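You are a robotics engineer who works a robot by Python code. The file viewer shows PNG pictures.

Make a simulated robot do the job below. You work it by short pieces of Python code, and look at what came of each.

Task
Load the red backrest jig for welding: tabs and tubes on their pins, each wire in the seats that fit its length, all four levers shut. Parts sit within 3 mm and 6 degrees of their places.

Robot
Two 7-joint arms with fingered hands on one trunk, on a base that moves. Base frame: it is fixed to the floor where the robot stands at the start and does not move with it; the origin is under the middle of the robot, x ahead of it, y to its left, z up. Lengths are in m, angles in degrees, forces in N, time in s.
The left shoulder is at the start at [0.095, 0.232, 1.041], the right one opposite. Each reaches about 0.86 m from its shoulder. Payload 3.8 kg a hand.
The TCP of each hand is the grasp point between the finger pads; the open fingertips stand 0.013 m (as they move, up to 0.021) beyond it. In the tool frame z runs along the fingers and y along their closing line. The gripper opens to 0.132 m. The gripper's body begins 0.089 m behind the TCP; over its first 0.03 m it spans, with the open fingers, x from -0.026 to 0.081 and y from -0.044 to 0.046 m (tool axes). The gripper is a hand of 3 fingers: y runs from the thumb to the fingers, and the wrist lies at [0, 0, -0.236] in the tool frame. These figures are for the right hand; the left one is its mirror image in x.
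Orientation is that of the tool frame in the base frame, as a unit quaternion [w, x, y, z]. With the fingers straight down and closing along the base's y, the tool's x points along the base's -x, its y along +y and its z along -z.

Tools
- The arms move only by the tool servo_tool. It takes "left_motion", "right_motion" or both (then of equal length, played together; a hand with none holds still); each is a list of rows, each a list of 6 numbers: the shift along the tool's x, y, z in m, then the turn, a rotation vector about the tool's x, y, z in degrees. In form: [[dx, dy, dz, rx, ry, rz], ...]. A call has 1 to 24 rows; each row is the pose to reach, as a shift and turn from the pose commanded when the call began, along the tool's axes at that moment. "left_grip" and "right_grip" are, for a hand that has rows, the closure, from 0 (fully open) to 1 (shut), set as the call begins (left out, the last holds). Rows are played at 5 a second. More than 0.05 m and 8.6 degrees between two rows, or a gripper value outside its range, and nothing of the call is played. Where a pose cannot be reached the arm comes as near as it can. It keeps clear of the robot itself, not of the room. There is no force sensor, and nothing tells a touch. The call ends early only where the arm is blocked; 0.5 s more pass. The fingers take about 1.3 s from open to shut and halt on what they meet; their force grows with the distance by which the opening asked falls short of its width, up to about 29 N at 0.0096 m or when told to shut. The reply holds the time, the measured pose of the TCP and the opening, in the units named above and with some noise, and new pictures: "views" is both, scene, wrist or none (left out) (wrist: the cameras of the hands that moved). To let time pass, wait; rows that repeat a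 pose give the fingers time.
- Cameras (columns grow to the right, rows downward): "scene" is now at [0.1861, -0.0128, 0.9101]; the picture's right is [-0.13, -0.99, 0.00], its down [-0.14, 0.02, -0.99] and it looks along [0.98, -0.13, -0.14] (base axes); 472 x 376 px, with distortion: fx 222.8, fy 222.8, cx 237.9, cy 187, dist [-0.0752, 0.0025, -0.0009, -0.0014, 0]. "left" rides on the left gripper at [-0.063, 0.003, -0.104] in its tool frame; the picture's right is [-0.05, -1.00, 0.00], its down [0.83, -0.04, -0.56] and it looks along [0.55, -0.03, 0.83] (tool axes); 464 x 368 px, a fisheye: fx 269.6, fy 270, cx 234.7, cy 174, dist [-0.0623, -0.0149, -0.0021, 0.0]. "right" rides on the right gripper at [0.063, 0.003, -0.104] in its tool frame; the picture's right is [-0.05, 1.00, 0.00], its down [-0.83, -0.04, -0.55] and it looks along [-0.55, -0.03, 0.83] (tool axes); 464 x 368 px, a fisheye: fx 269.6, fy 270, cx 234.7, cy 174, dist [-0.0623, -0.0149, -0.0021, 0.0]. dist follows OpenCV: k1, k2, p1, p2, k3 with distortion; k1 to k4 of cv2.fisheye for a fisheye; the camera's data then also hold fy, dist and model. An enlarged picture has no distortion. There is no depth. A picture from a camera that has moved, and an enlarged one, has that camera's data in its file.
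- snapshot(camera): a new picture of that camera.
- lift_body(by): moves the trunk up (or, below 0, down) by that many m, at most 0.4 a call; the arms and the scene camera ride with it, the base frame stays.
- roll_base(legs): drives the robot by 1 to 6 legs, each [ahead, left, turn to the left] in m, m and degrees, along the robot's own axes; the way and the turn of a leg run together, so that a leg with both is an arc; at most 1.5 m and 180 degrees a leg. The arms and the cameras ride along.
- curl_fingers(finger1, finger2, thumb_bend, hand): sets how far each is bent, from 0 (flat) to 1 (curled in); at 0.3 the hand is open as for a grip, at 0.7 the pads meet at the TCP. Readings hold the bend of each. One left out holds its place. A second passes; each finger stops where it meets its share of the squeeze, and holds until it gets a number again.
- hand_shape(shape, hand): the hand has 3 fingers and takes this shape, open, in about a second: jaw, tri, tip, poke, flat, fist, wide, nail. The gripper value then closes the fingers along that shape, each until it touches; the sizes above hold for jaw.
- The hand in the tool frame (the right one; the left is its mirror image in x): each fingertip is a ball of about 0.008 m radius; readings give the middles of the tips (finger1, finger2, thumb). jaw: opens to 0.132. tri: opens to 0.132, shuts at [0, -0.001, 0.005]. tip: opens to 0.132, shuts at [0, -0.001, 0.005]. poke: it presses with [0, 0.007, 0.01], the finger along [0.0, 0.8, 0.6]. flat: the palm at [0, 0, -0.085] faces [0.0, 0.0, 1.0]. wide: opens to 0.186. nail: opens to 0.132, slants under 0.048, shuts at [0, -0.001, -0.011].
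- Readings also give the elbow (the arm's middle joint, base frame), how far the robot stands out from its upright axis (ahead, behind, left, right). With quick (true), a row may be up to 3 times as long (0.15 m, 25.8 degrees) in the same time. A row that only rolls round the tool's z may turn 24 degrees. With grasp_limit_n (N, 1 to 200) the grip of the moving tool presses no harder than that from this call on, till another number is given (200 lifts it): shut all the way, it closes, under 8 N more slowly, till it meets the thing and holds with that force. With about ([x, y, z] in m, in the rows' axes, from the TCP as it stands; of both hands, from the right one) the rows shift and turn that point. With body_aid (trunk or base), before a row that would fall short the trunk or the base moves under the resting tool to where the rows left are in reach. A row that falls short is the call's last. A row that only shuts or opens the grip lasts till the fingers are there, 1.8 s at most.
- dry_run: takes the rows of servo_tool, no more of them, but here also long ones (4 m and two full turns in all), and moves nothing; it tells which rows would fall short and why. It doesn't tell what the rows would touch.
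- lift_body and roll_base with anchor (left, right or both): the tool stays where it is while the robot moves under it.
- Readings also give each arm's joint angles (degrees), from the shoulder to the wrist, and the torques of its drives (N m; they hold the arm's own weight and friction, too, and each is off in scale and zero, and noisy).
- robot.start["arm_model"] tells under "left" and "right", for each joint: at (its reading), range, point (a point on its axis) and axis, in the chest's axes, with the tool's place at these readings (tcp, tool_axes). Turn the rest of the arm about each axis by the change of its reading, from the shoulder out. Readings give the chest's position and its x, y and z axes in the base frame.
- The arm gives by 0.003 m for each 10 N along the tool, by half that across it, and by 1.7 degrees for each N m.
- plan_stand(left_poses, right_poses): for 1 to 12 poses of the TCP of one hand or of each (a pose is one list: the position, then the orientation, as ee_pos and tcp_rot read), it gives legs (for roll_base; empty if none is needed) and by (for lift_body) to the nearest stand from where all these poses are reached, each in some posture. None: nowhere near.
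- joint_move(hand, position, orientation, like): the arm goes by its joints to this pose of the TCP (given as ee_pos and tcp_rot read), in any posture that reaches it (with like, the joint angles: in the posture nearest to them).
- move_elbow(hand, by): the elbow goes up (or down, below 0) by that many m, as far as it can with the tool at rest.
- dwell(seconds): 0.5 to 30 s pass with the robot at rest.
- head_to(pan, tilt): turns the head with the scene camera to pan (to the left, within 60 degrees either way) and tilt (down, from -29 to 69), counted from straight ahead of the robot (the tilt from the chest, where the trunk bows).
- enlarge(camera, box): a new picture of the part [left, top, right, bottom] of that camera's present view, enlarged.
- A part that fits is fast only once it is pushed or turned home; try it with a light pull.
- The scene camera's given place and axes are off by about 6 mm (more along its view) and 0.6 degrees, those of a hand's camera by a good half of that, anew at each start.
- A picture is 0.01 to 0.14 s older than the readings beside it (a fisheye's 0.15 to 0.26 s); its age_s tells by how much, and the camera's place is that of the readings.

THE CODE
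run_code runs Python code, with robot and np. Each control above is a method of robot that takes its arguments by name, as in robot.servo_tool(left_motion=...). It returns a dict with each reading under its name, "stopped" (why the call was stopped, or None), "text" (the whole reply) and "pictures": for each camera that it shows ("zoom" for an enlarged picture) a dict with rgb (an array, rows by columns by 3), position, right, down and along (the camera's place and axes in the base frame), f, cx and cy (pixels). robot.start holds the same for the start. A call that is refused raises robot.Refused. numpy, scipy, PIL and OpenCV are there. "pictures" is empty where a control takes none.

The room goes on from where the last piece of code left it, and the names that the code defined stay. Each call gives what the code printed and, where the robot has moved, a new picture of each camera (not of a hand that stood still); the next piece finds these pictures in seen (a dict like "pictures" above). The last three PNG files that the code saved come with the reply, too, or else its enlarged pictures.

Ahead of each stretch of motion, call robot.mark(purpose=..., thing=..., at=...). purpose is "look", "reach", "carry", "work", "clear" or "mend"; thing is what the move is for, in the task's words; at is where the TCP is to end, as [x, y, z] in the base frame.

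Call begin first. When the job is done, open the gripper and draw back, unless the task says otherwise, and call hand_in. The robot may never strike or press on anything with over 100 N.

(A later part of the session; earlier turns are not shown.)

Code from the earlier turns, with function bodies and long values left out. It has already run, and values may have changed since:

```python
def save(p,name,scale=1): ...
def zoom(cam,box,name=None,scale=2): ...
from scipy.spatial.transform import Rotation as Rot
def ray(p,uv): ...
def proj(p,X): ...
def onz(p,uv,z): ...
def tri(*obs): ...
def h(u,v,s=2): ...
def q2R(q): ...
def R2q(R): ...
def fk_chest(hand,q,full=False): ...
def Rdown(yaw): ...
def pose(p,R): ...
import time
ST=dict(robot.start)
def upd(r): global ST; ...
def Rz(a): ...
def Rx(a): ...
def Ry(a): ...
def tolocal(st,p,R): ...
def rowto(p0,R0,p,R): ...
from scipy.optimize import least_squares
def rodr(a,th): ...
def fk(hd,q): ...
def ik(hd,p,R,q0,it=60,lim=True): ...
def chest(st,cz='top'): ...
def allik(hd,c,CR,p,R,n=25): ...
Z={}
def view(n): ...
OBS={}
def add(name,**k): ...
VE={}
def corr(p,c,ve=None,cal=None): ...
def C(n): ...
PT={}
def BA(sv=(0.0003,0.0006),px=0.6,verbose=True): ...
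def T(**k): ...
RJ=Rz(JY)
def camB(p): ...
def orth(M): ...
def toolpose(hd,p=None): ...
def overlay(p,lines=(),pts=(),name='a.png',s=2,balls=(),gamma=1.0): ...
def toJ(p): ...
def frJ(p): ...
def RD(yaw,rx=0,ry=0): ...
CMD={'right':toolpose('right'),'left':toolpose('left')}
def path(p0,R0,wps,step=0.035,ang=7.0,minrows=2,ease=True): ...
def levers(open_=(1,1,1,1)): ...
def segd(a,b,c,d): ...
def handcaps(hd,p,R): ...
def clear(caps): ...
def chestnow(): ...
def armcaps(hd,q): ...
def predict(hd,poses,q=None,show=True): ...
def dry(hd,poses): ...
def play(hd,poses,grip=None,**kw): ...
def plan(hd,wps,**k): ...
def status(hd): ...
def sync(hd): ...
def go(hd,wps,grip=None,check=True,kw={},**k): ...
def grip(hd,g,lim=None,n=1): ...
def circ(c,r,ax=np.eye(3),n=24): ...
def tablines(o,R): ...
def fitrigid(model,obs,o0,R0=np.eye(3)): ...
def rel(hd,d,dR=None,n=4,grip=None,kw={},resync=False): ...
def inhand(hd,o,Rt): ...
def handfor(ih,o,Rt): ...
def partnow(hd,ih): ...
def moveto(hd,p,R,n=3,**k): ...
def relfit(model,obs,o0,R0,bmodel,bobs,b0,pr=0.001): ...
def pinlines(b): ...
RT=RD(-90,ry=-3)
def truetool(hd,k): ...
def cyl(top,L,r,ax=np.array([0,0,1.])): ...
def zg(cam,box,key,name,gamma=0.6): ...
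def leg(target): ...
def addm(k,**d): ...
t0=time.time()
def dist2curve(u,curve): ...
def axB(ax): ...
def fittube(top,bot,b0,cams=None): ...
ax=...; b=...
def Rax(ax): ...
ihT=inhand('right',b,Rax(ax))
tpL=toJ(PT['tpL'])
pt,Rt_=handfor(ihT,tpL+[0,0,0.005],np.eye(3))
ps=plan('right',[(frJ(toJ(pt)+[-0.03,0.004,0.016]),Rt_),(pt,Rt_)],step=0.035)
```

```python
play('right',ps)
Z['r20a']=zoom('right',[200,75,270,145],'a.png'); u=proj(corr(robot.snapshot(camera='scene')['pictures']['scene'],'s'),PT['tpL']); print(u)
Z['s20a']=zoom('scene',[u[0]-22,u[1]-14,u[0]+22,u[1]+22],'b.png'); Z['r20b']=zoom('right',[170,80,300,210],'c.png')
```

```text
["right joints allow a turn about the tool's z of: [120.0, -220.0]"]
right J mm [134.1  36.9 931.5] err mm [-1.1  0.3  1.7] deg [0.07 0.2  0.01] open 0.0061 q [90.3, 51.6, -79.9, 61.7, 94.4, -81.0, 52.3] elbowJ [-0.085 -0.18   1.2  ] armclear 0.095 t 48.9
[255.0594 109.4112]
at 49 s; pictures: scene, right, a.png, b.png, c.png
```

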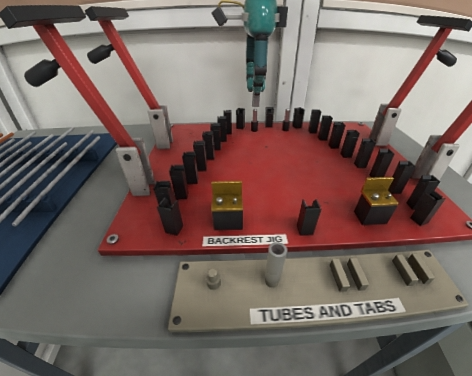

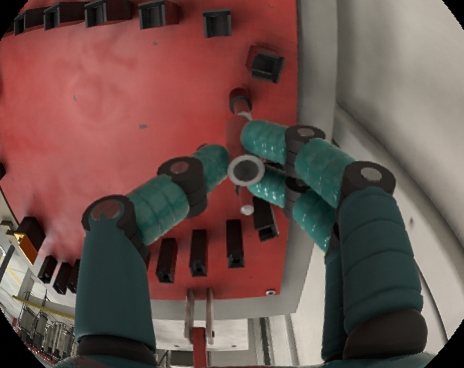

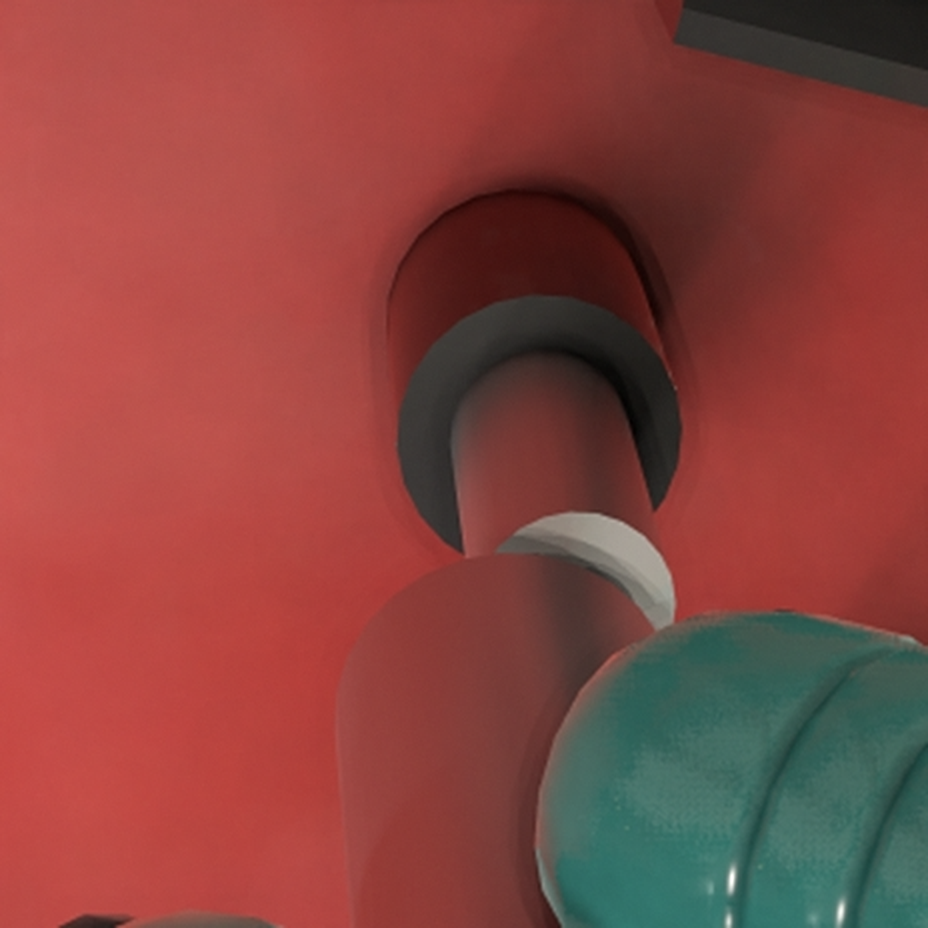

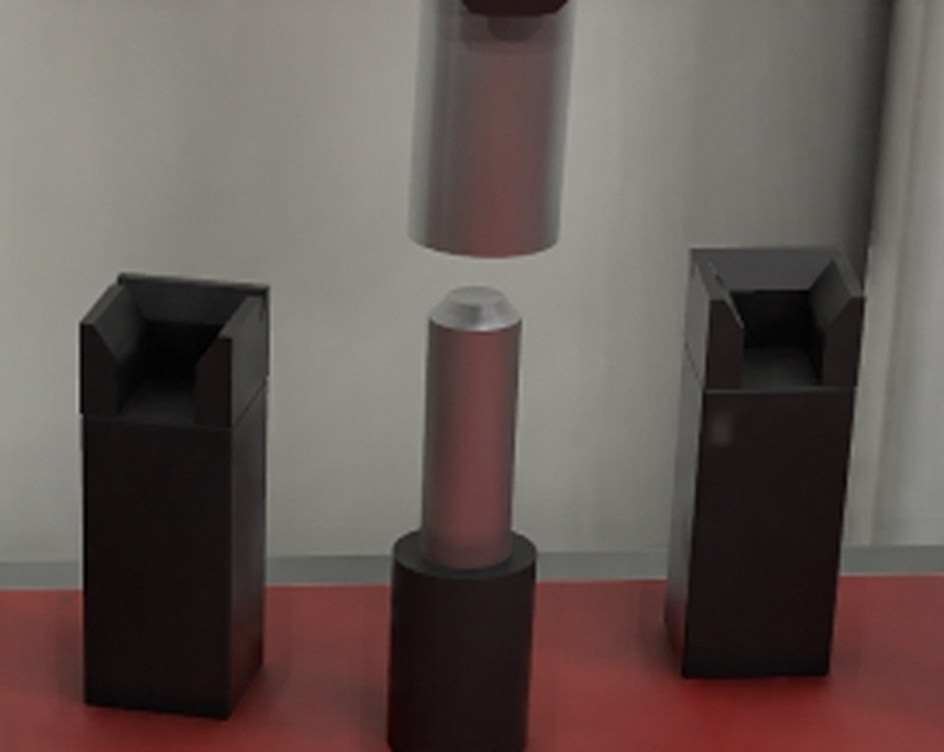

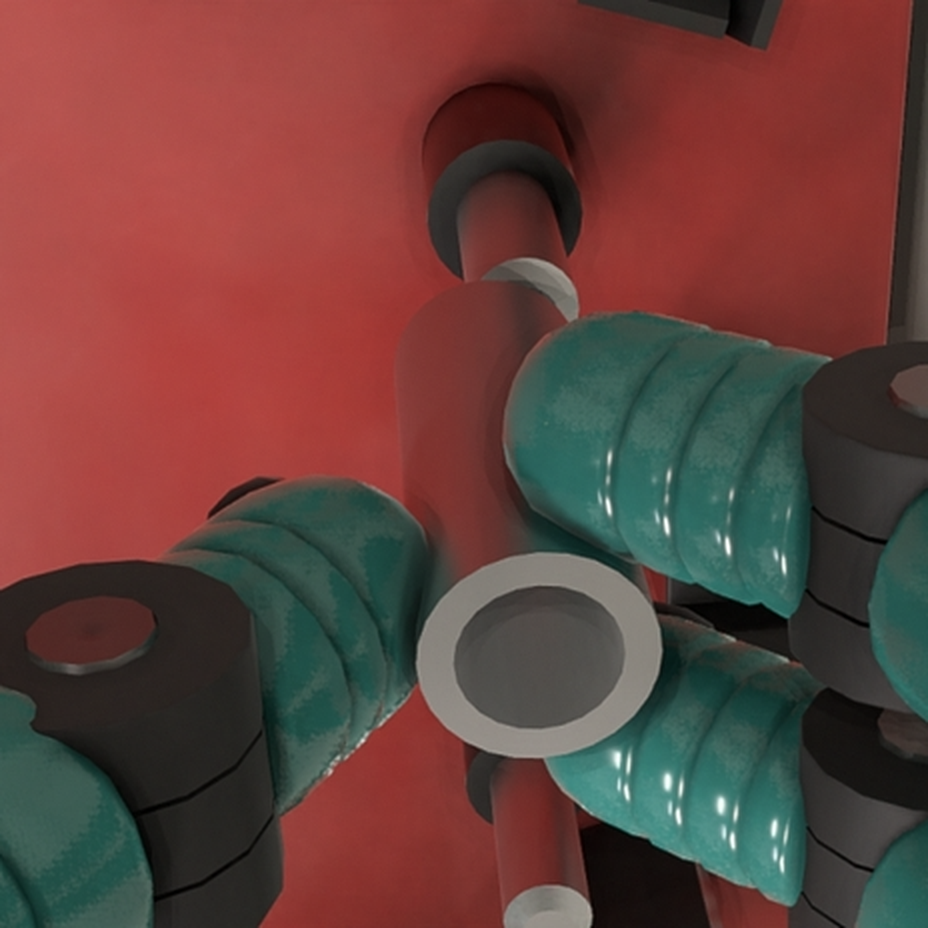

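```python
def fitpin(obs,p0,geo=None):
    """obs: {circle:{pic:[uv]}}, circle in cham, post, base; returns pin top centre"""
    cm={k:C(k) for d in obs.values() for k in d}
    def res(x):
        g=x[3:] if geo is None else geo
        cs=dict(cham=(0.0025,g[0]),post=(g[2],g[1]),base=(g[2],g[0]));o=[]
        for nm,d in obs.items():
            for k,l in d.items():
                cv=proj(cm[k],frJ(circ(x[:3]-[0,0,cs[nm][0]],cs[nm][1],n=90))); o+=[dist2curve(np.array(h(*uv)),cv) for uv in l]
        return np.array(o)
    x0=np.r_[p0,.0048,.0076,.028] if geo is None else np.array(p0)
    s=least_squares(res,x0,x_scale=1e-3); print('pin',(s.x*1e3).round(2),'res',s.fun.round(1)); return s.x
pin=fitpin(dict(cham={'r20a':[(575,512),(676,610),(640,535)],'s20a':[(428,319),(522,321),(475,332)]},post={'r20a':[(397,440),(682,425),(540,295)],'s20a':[(392,553),(537,555),(464,578)]},base={'r20a':[(451,445)]}),tpL)
b,ax=fittube({'r20b':[(416,657),(662,652),(539,552),(539,758)]},{'r20a':[(530,553),(336,720),(385,605),(630,597)],'s20a':[(409,229),(560,233),(484,258)]},tpL+[0,0,.006])
print((b-pin[:3])*1e3); GEO=pin[3:]
def pinl2(p): return [(frJ(circ(p[:3]-[0,0,z],r)),'red') for z,r in((.0025,GEO[0]),(GEO[2],GEO[0]),(GEO[2],GEO[1]))]
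overlay(C('r20a'),cyl(b+ax*.045,0.045,0.008,ax)+pinl2(pin),name='a.png');overlay(C('s20a'),cyl(b+ax*.045,0.045,0.008,ax)+pinl2(pin),name='b.png');
```

```text
pin [141.    37.43 882.68   5.52   8.53  28.31] res [ 4.7 -5.   1.4 -3.7  9.1 -5.8 -3.4 -3.2  5.5 -6.8  8.2 -6.1 -3.8]
tube bottom [136.9  37.4 890.8] lean deg [ 0.8 -1.3] res [ 1.2  0.6 -0.4  1.7  3.2  0.6  2.1  2.6 -4.  11.8 -2.7]
[-4.1336 -0.0812  8.1062]
at 49 s; pictures: a.png, b.png
```

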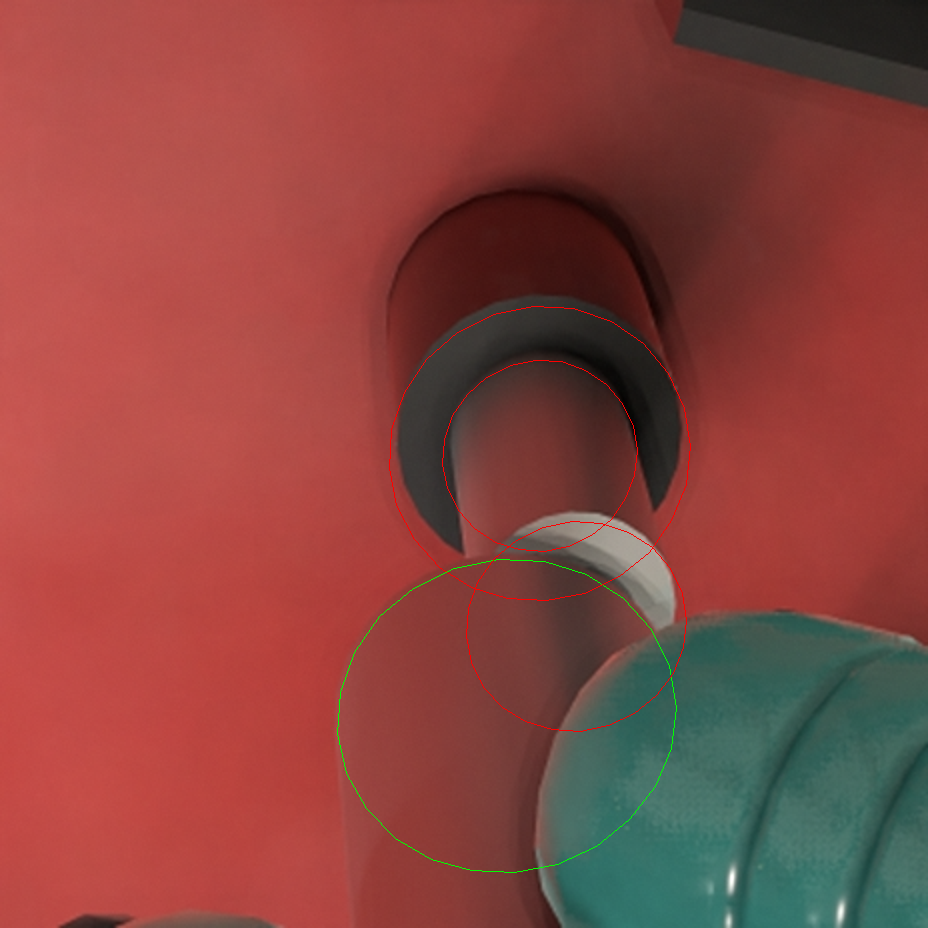

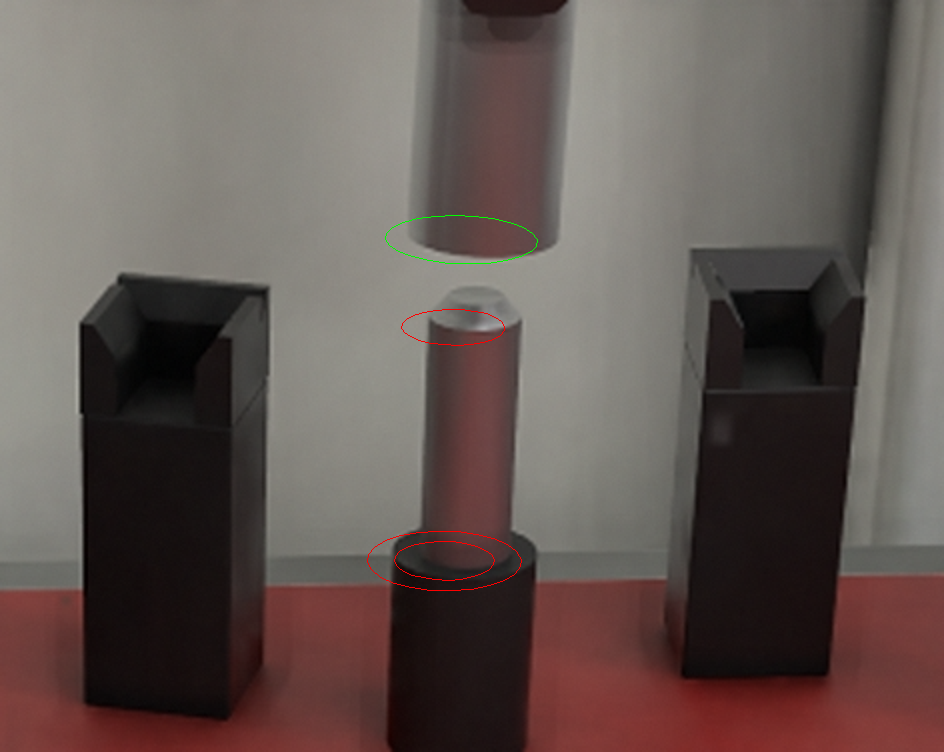

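```python
def tubefit(pinobs,top,bot,pin,geo=None,b0=None):
    pics=sorted({k for d in pinobs.values() for k in d}|set(top)|set(bot)); vs=sorted({view(k) for k in pics})
    def res(x):
        cm={k:corr(Z[k],view(k)[0],np.r_[x[9+3*vs.index(view(k)):12+3*vs.index(view(k))],0,0,0]) for k in pics}
        g=x[5:9]; cs=dict(cham=(g[3],g[0]),post=(g[2],g[1]),base=(g[2],g[0]));o=[]
        for nm,d in pinobs.items():
            for k,l in d.items():
                cv=proj(cm[k],frJ(circ(pin-[0,0,cs[nm][0]],cs[nm][1],n=90))); o+=[dist2curve(np.array(h(*uv)),cv) for uv in l]
        ax=np.array([x[3],x[4],1.]);ax/=np.linalg.norm(ax)
        for d,L in((top,0.045),(bot,0)):
            for k,l in d.items():
                cv=proj(cm[k],frJ(circ(x[:3]+ax*L,0.008,axB(ax),90))); o+=[dist2curve(np.array(h(*uv)),cv) for uv in l]
        g0=np.array([.0049,.0078,.028,.0025]) if geo is None else geo
        return np.r_[o,(g-g0)/(np.array([1e-3,1e-3,2e-3,1e-5]) if geo is None else 3e-5),x[9:]/0.0015]
    s=least_squares(res,np.r_[pin+[0,0,.005] if b0 is None else b0,0,0,.0049,.0078,.028,.0025,np.zeros(3*len(vs))],x_scale=[1e-3]*3+[.02]*2+[1e-3]*(4+3*len(vs))); x=s.x
    for i,v in enumerate(vs): VE[v]=np.r_[x[9+3*i:12+3*i],0,0,0]
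    ax=np.array([x[3],x[4],1.]);ax/=np.linalg.norm(ax)
    print('tube-pin mm',((x[:3]-pin)*1e3).round(2),'lean',np.degrees(ax[:2]).round(1),'geo',(x[5:9]*1e3).round(2),'res',s.fun.round(1)); return x[:3],ax,x[5:9]
b,ax,GEO=tubefit(dict(cham={'r20a':[(575,512),(676,610),(640,535)],'s20a':[(428,319),(522,321),(475,332)]},post={'r20a':[(397,440),(682,425),(540,295)],'s20a':[(392,553),(537,555),(464,578)]},base={'r20a':[(451,445)]}),
 {'r20b':[(416,657),(662,652),(539,552),(539,758)]},{'r20a':[(530,553),(336,720),(385,605),(630,597)],'s20a':[(409,229),(560,233),(484,258)]},tpL)
overlay(C('r20a'),cyl(b+ax*.045,0.045,0.008,ax)+pinl2(tpL),name='a.png');overlay(C('s20a'),cyl(b+ax*.045,0.045,0.008,ax)+pinl2(tpL),name='b.png');
```

```text
tube-pin mm [-4.06 -0.81  7.61] lean [ 0.7 -1.6] geo [ 4.97  8.03 28.11  2.5 ] res [ 0.9 -0.3 -0.6 -0.6  1.4 -0.7 -0.7 -0.2  1.2 -0.6  0.4 -0.5 -0.3  0.4  0.4  0.5  0.5 -0.5  0.1 -0.8 -0.4  1.4 -1.7  0.2  0.1  0.2  0.1 -0.  -2.  -1.9 -0.5
 -0.6  0.2 -0.7]
at 49 s; pictures: a.png, b.png
```

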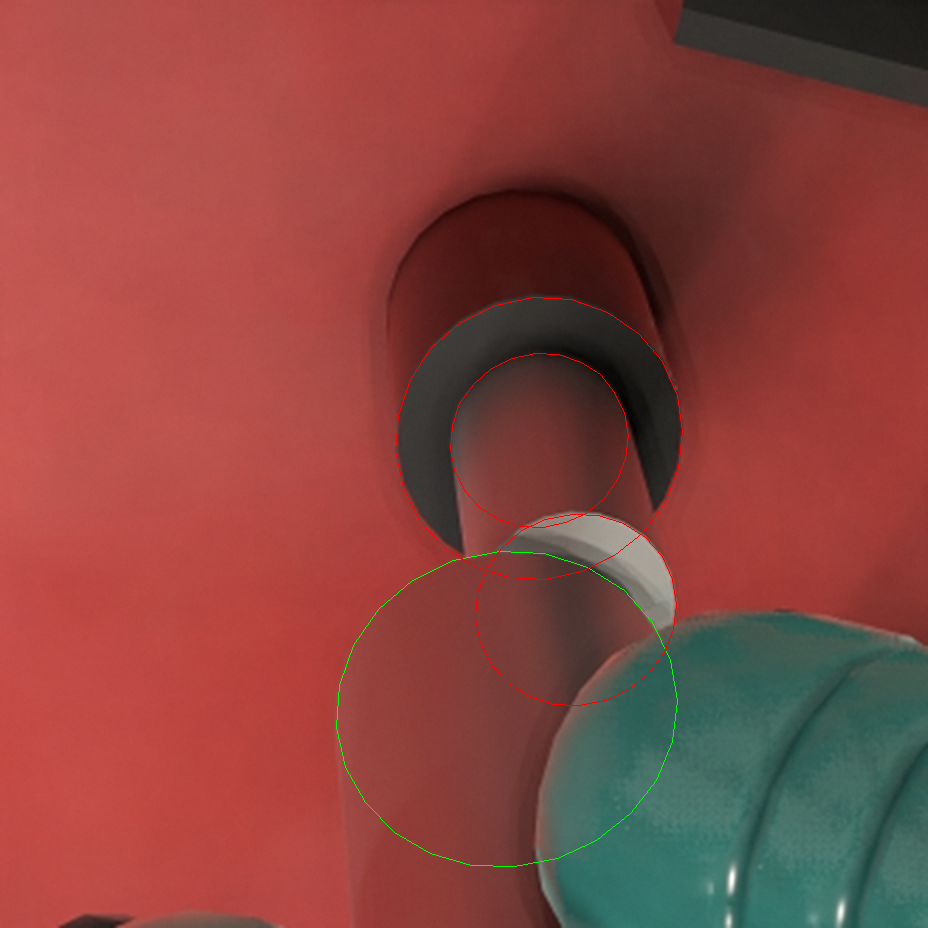

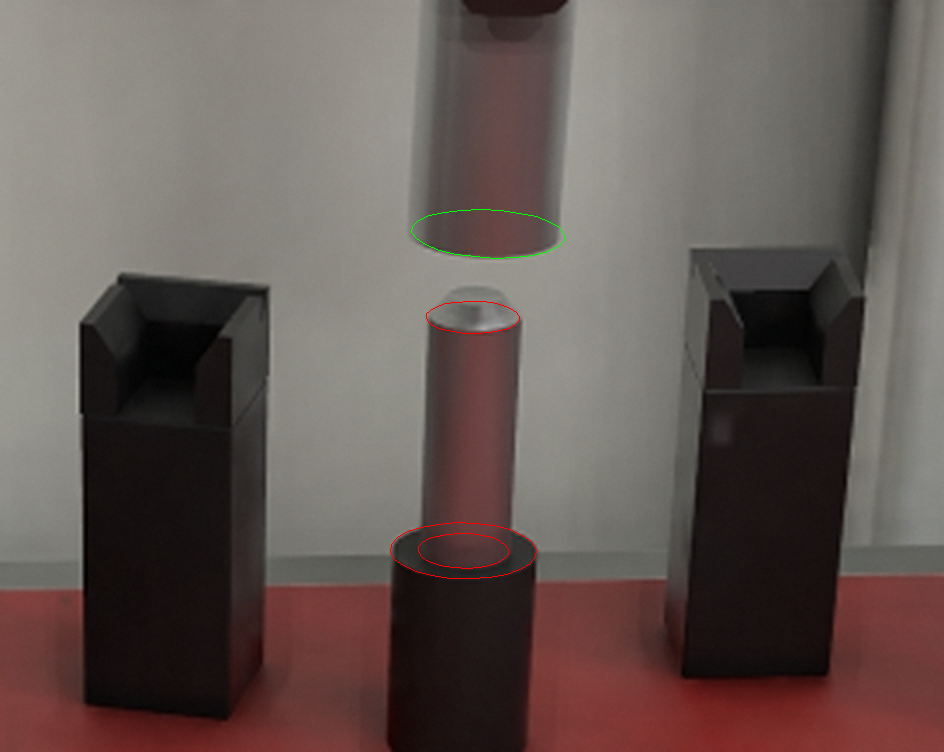

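```python
def nudge(hd,d,dR=(0,0,0),about=None,n=3,**k):
    """shift d (mm, jig axes) and turn dR (deg, jig axes) about a point given from the TCP in jig axes"""
    rv=np.radians(dR); a=np.zeros(3) if about is None else np.array(about); dd=np.array(d)*1e-3+a-Rot.from_rotvec(rv).apply(a)
    return rel(hd,dd,dR=np.array(dR,float),n=n,**k)
nudge('right',[4.06,0.6,-6.2],dR=(-0.8,-0.7,0),about=[0.003,0,-0.0415])
def tubepics(i,pin):
    Z['r%da'%i]=zoom('right',[200,80,270,150],'a.png'); u=proj(corr(robot.snapshot(camera='scene')['pictures']['scene'],'s'),frJ(pin))
    Z['s%da'%i]=zoom('scene',[u[0]-22,u[1]-14,u[0]+22,u[1]+22],'b.png'); Z['r%db'%i]=zoom('right',[170,80,300,210],'c.png')
tubepics(21,tpL)
```

```text
["right joints allow a turn about the tool's z of: [120.0, -220.0]"]
right J mm [139.1  37.5 925.5] err mm [ 0.3 -0.2  2. ] deg [-0.03 -0.01 -0.  ] open 0.006 q [90.2, 50.4, -80.4, 60.7, 93.1, -80.5, 52.6] elbowJ [-0.084 -0.176  1.195] armclear 0.096 t 50.0
at 50 s; pictures: scene, right, a.png, b.png, c.png
```

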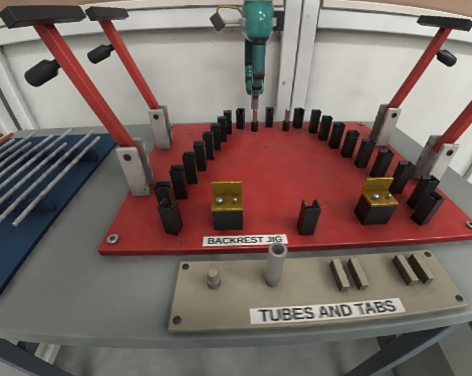

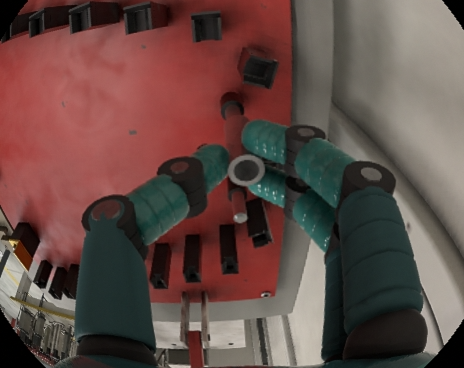

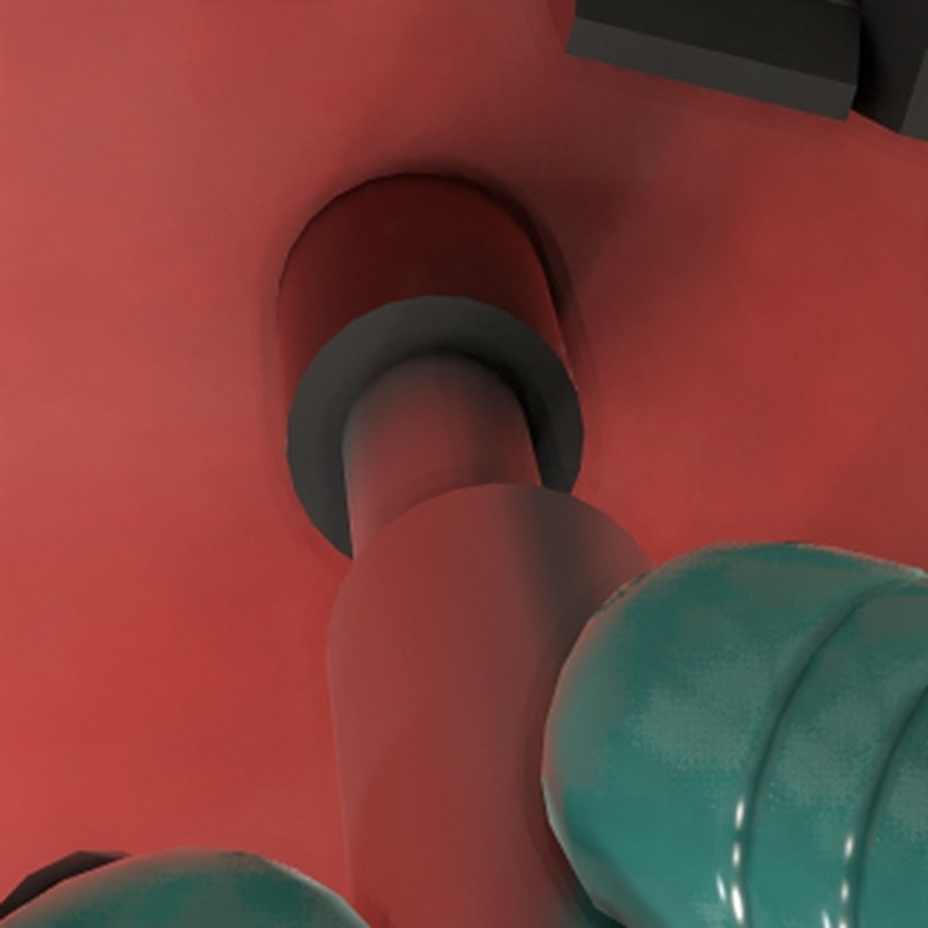

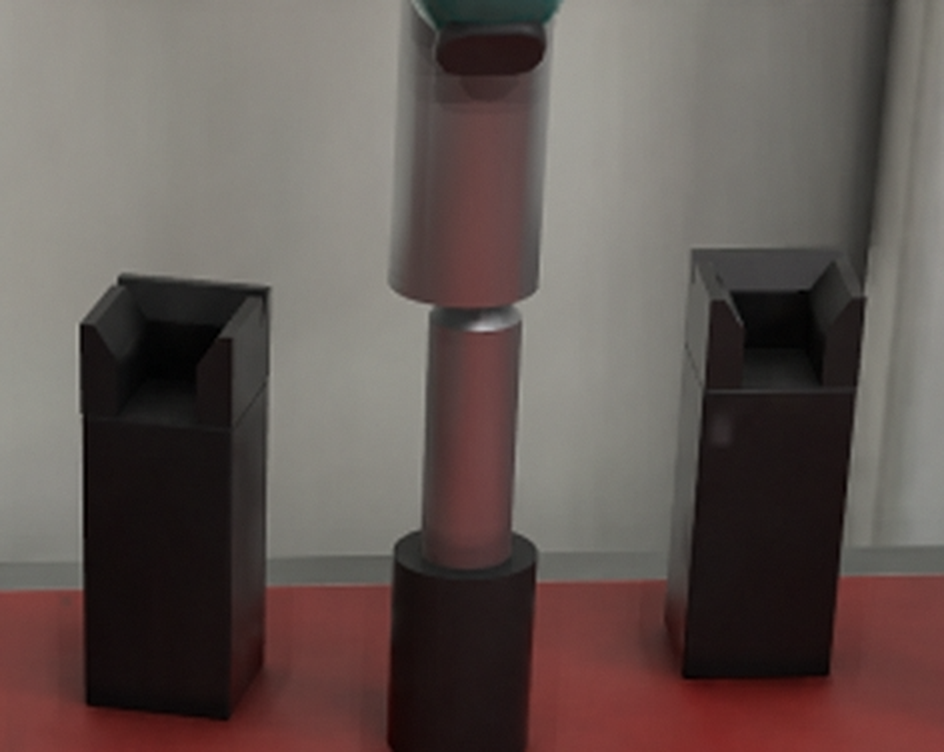

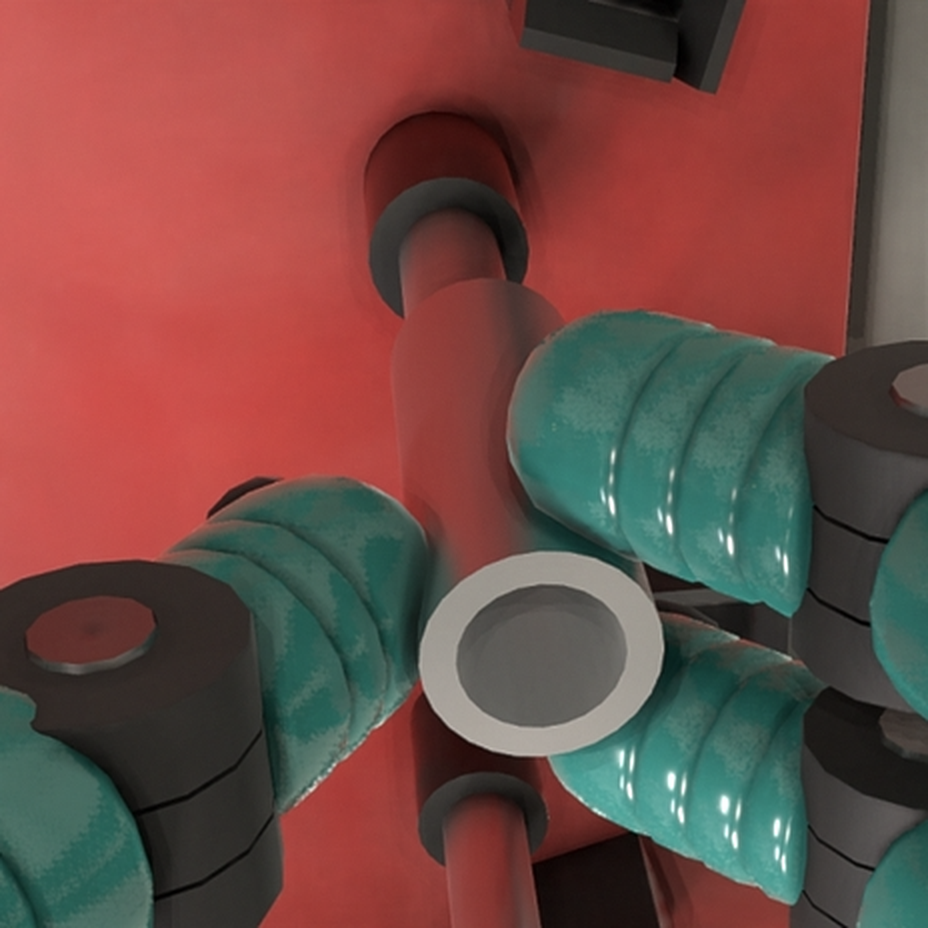

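```python
b,ax,_=tubefit(dict(cham={'s21a':[(429,320),(522,321),(476,332)]},post={'r21a':[(287,440),(584,433),(436,296)],'s21a':[(393,553),(538,555),(465,578)]},base={'r21a':[(343,450)]}),
 {'r21b':[(419,655),(664,650),(542,551),(542,756)]},{'r21a':[(500,483),(328,650),(380,535),(630,540)],'s21a':[(388,277),(539,282),(463,307)]},tpL,geo=GEO)
overlay(C('r21a'),cyl(b+ax*.045,0.045,0.008,ax)+pinl2(tpL),name='a.png');overlay(C('s21a'),cyl(b+ax*.045,0.045,0.008,ax)+pinl2(tpL),name='b.png');
```

```text
tube-pin mm [1.24 0.95 0.96] lean [ 0.5 -0.8] geo [ 4.97  8.03 28.11  2.5 ] res [-0.3  0.9 -0.6 -0.4 -0.2  1.  -0.6  0.4 -0.4  0.2  0.4  0.5  0.3  0.5  0.7 -0.6 -0.7 -1.5  1.  -0.9  0.8  0.1  0.1  0.  -0.  -1.8 -0.7 -0.8 -0.4  0.2 -0.7]
at 50 s; pictures: a.png, b.png
```

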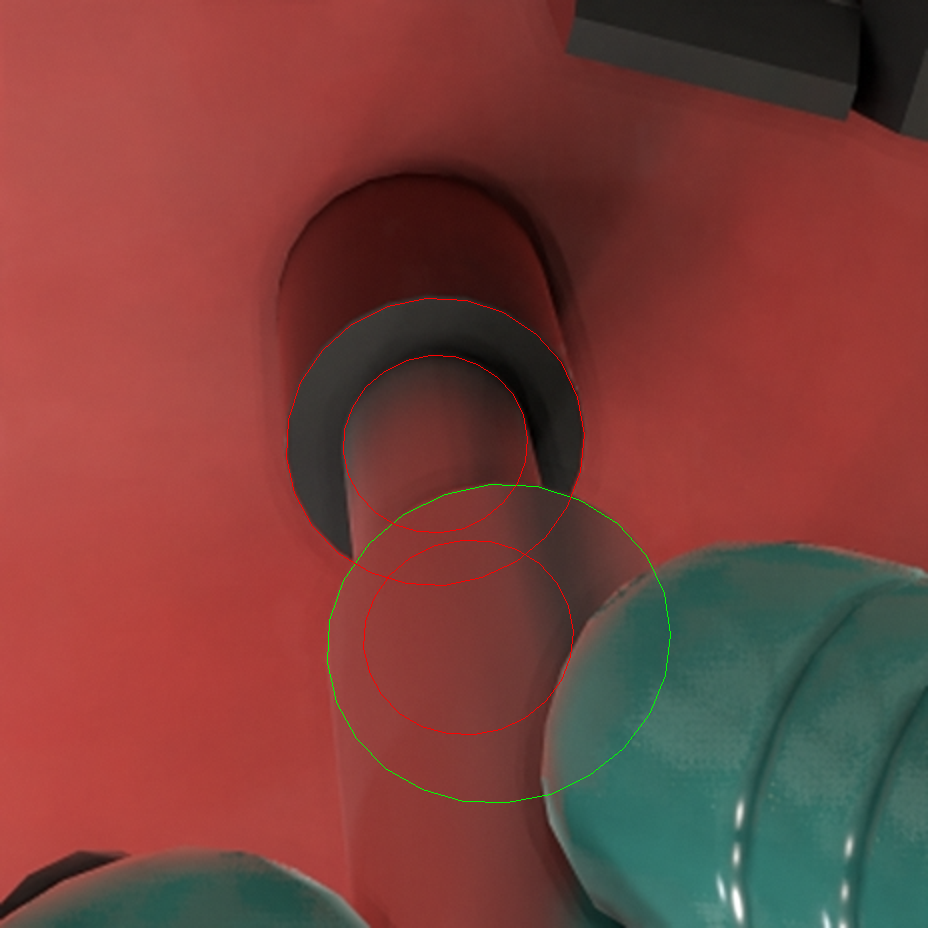

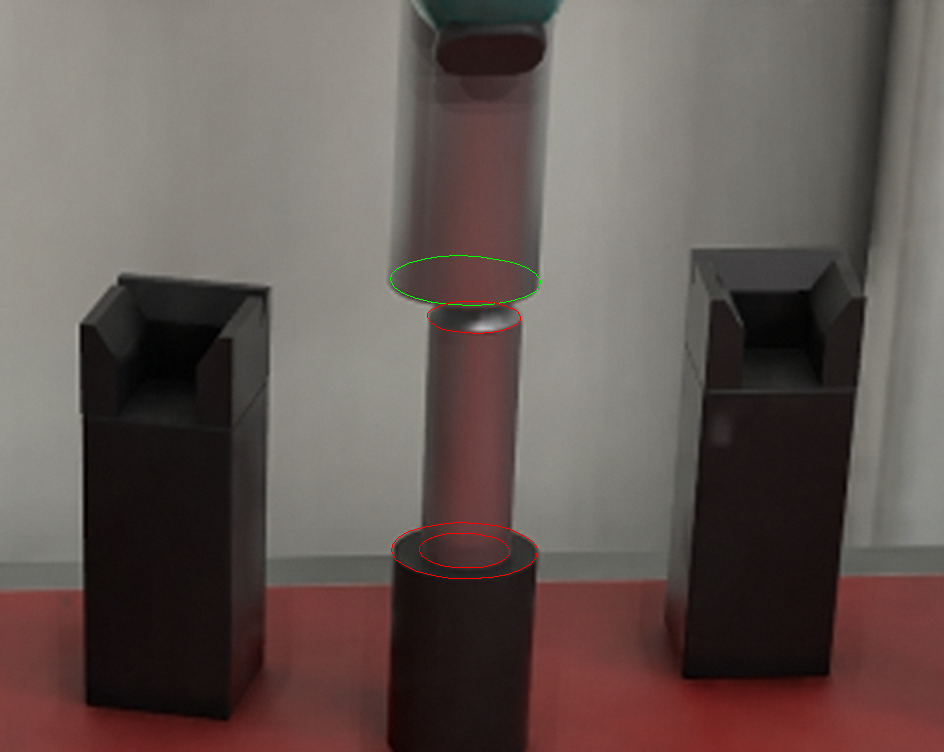

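```python
p0,R0=CMD['right']
play('right',[(p0+RJ@np.array(d)*1e-3,R0) for d in [(-1.0,-1.05,-0.3),(-1.0,-1.05,-1.8),(-1.0,-1.05,-3.6),(-1.0,-1.05,-6)]])
tubepics(22,tpL); print(ST['right_joint torques'],ST['right_fingertips'])
```

```text
["right joints allow a turn about the tool's z of: [120.0, -220.0]"]
right J mm [137.   35.7 918.1] err mm [-0.7 -0.9  0.5] deg [-0.07  0.11 -0.08] open 0.006 q [89.4, 50.5, -80.4, 61.2, 92.7, -79.9, 52.9] elbowJ [-0.082 -0.177  1.192] armclear 0.091 t 51.3
[18.32, 5.61, 6.25, -0.68, 0.06, -0.09, -0.07] [[0.0123, 0.0097, 0.0048], [-0.0119, 0.011, 0.0059], [-0.0004, -0.0114, 0.0044]]
at 51 s; pictures: scene, right, a.png, b.png, c.png
```

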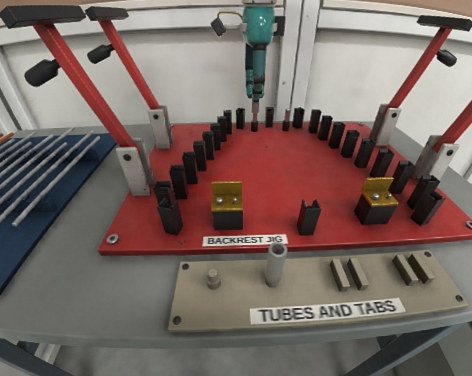

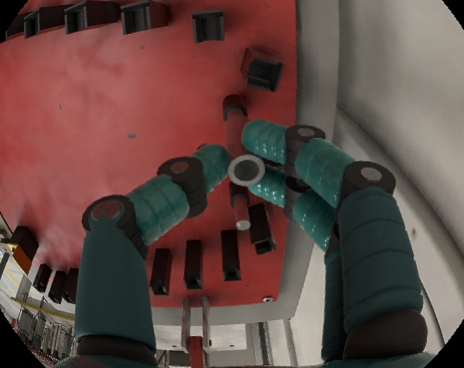

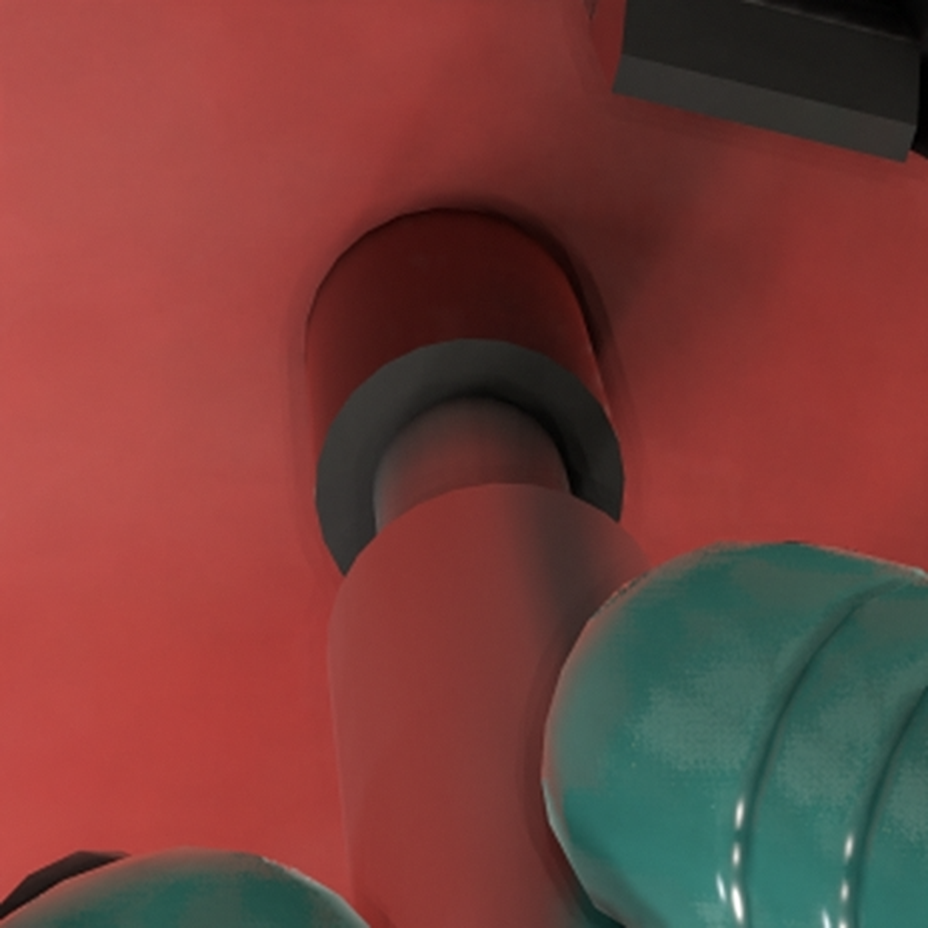

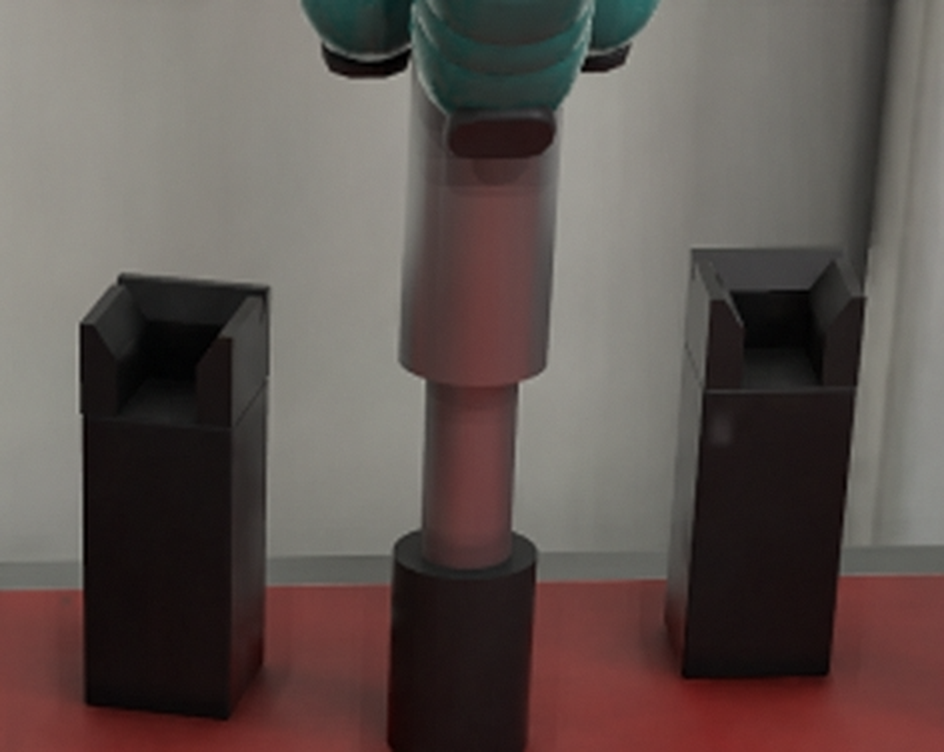

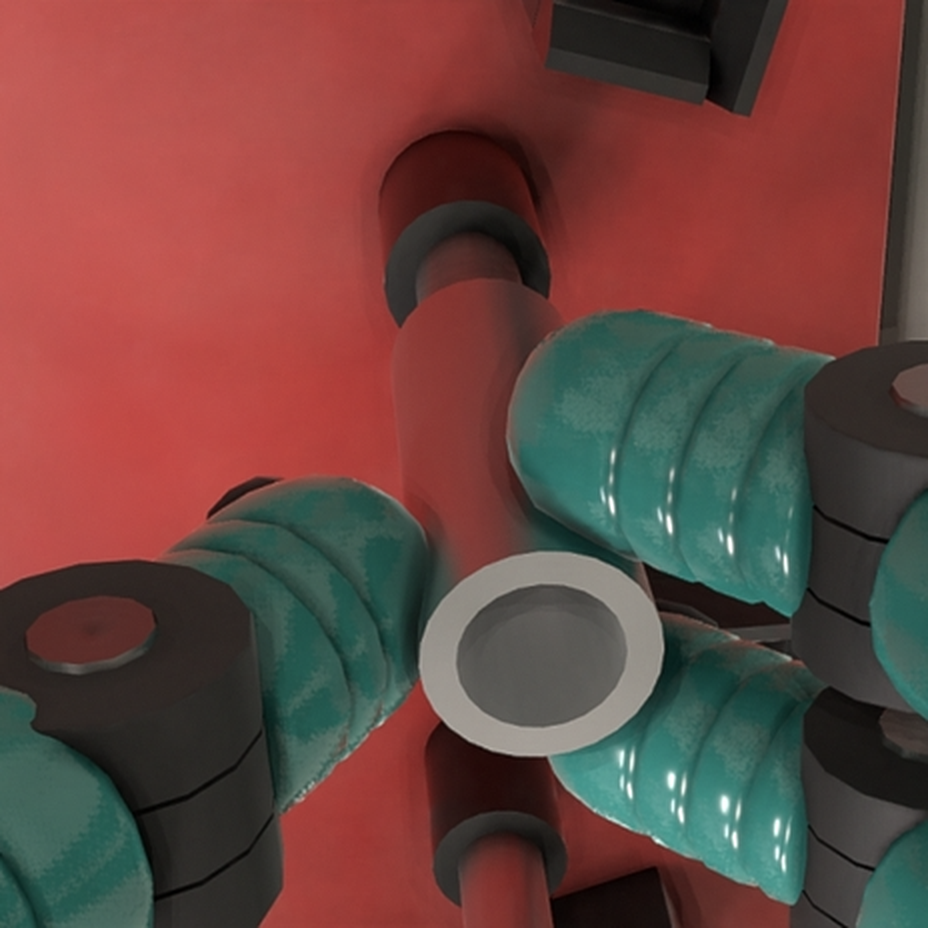

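```python
rel('right',[0,0,-0.0198],n=3)
robot.mark(purpose='clear',thing='tube on the left pin',at=list(CMD['right'][0]+[0,0,0.03]))
grip('right',0.82)
t2=toJ(PT['t2']); gT=t2+[-0.0029,0,-0.004]
here=toJ(CMD['right'][0]); R0=CMD['right'][1]
ps=[(frJ(here+[0,0,dz]),R0) for dz in (0.012,0.03)]
ps+=path(*ps[-1],[(frJ([0.09,0.038,0.942]),RT),(frJ([-0.16,0.048,0.935]),RT),(frJ(gT+[0,0,0.028]),RT)],step=0.042)
ok=dry('right',ps); predict('right',ps)
robot.mark(purpose='reach',thing='second tube',at=list(frJ(gT)))
if ok:
    play('right',ps); Z['r23a']=zoom('right',[170,70,300,200],'a.png'); Z['s23a']=zoom('scene',[200,90,330,150],'b.png')
```

```text
["right joints allow a turn about the tool's z of: [120.0, -220.0]"]
right J mm [137.9  35.9 899.6] err mm [ 0.1 -0.7  1.9] deg [-0.04  0.05 -0.05] open 0.0062 q [87.7, 49.6, -80.5, 60.5, 91.9, -78.3, 52.8] elbowJ [-0.084 -0.175  1.182] armclear 0.084 t 52.3
open 0.0227 [[0.012, 0.0192, 0.0055], [-0.0115, 0.019, 0.005], [0.0001, -0.0204, 0.0042]] None
12 rows: every row is in reach
pred err 0.0001 armclear 0.086 handclear 0.119 q [ 90.  55. -83. 140.  80. -82. 128.] elbowJ [-0.086 -0.2    1.201]
["right joints allow a turn about the tool's z of: [40.0, -300.0]"]
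right J mm [-228.    50.4  906.8] err mm [-1.   0.2 -2.5] deg [-0.06 -0.11  0.02] open 0.023 q [90.4, 54.4, -84.5, 139.5, 79.6, -80.8, 128.1] elbowJ [-0.083 -0.193  1.204] armclear 0.092 t 56.4
at 56 s; pictures: scene, right, a.png, b.png
```

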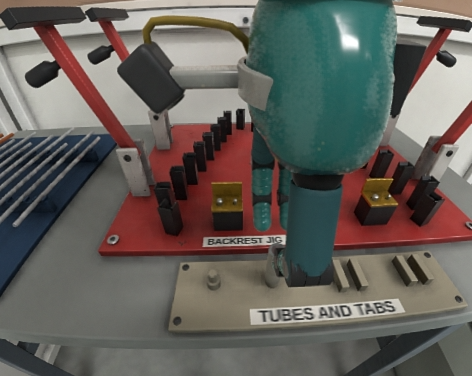

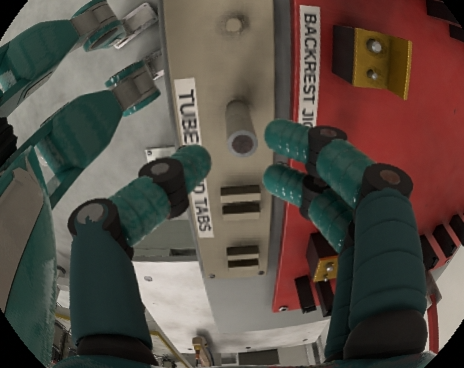

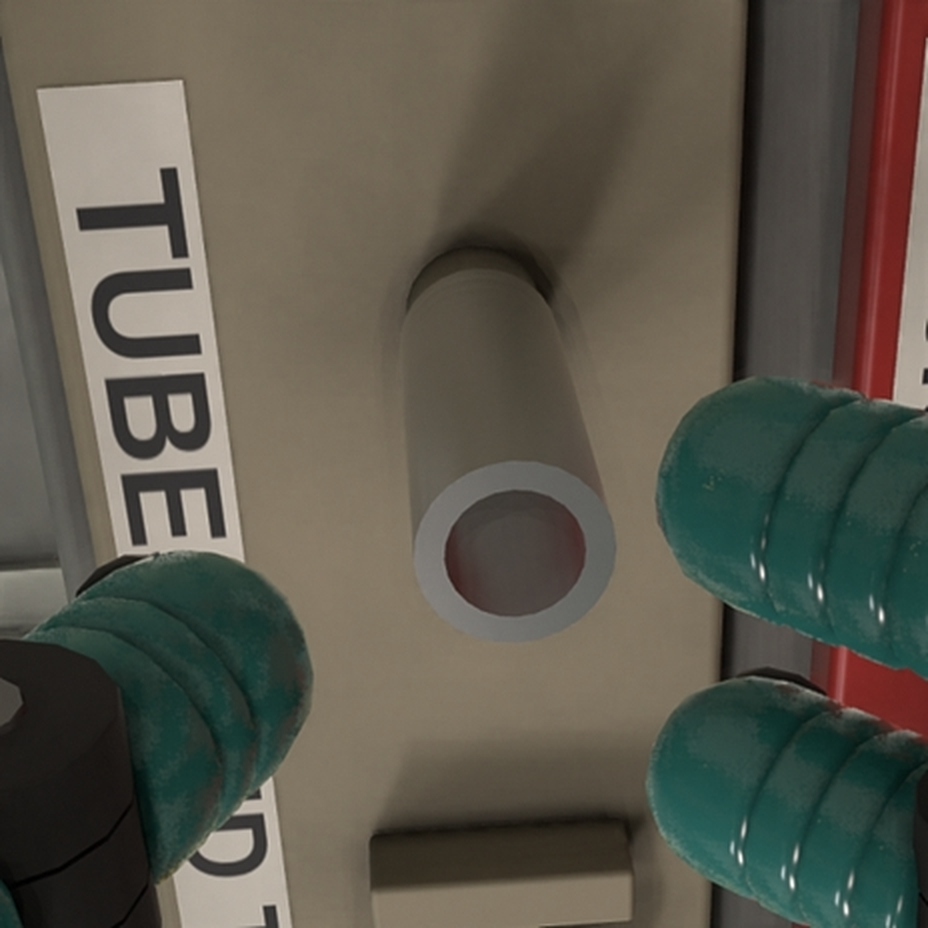

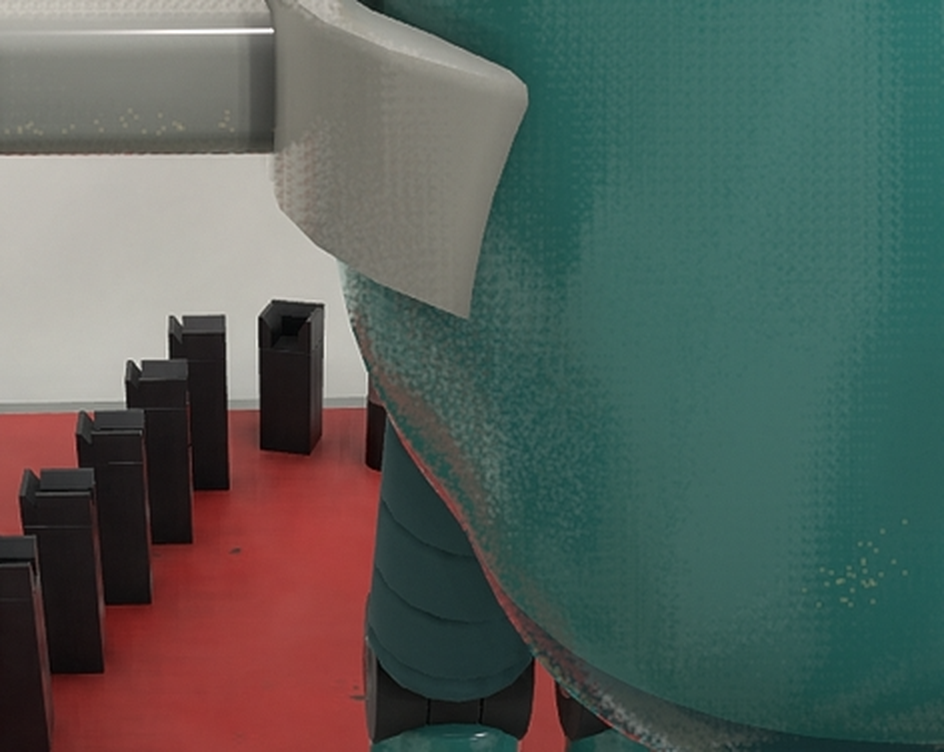

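```python
def ringtool(k,c,l,r):
    cm=corr(Z[k],'r'); o,d=ray(cm,h(*c)); _,dl=ray(cm,h(*l)); _,dr=ray(cm,h(*r)); D=0.016/np.linalg.norm(dl-dr); p,R=toolpose('right',Z[k]); return R.T@(o+d*D-p)
a17=ringtool('r17a',(533,502),(408,504),(658,500)); a23=ringtool('r23a',(515,551),(414,552),(616,549)); print(a17*1e3,a23*1e3)
d=(CMD['right'][1]@(a23-a17))@RJ; print(d*1e3)
rel('right',d,n=3)
Z['r24a']=zoom('right',[170,100,300,230],'a.png')
grip('right',1.0,lim=10)
Z['r24b']=zoom('right',[170,100,300,230],'b.png')
```

```text
[ 0.2695  3.0415 -4.1622] [-0.8557  2.6415 22.4694]
[  0.9943  -1.1252 -26.616 ]
["right joints allow a turn about the tool's z of: [50.0, -310.0]"]
right J mm [-226.1   49.3  881. ] err mm [-0.   0.2 -1.6] deg [-0.11  0.04  0.06] open 0.023 q [87.1, 53.4, -87.0, 138.4, 74.7, -79.8, 127.9] elbowJ [-0.085 -0.198  1.184] armclear 0.074 t 57.3
open 0.0047 [[0.0122, 0.012, 0.0045], [-0.0125, 0.0073, 0.0046], [0.0003, -0.0112, 0.0035]] None
at 59 s; pictures: scene, right, a.png, b.png
```

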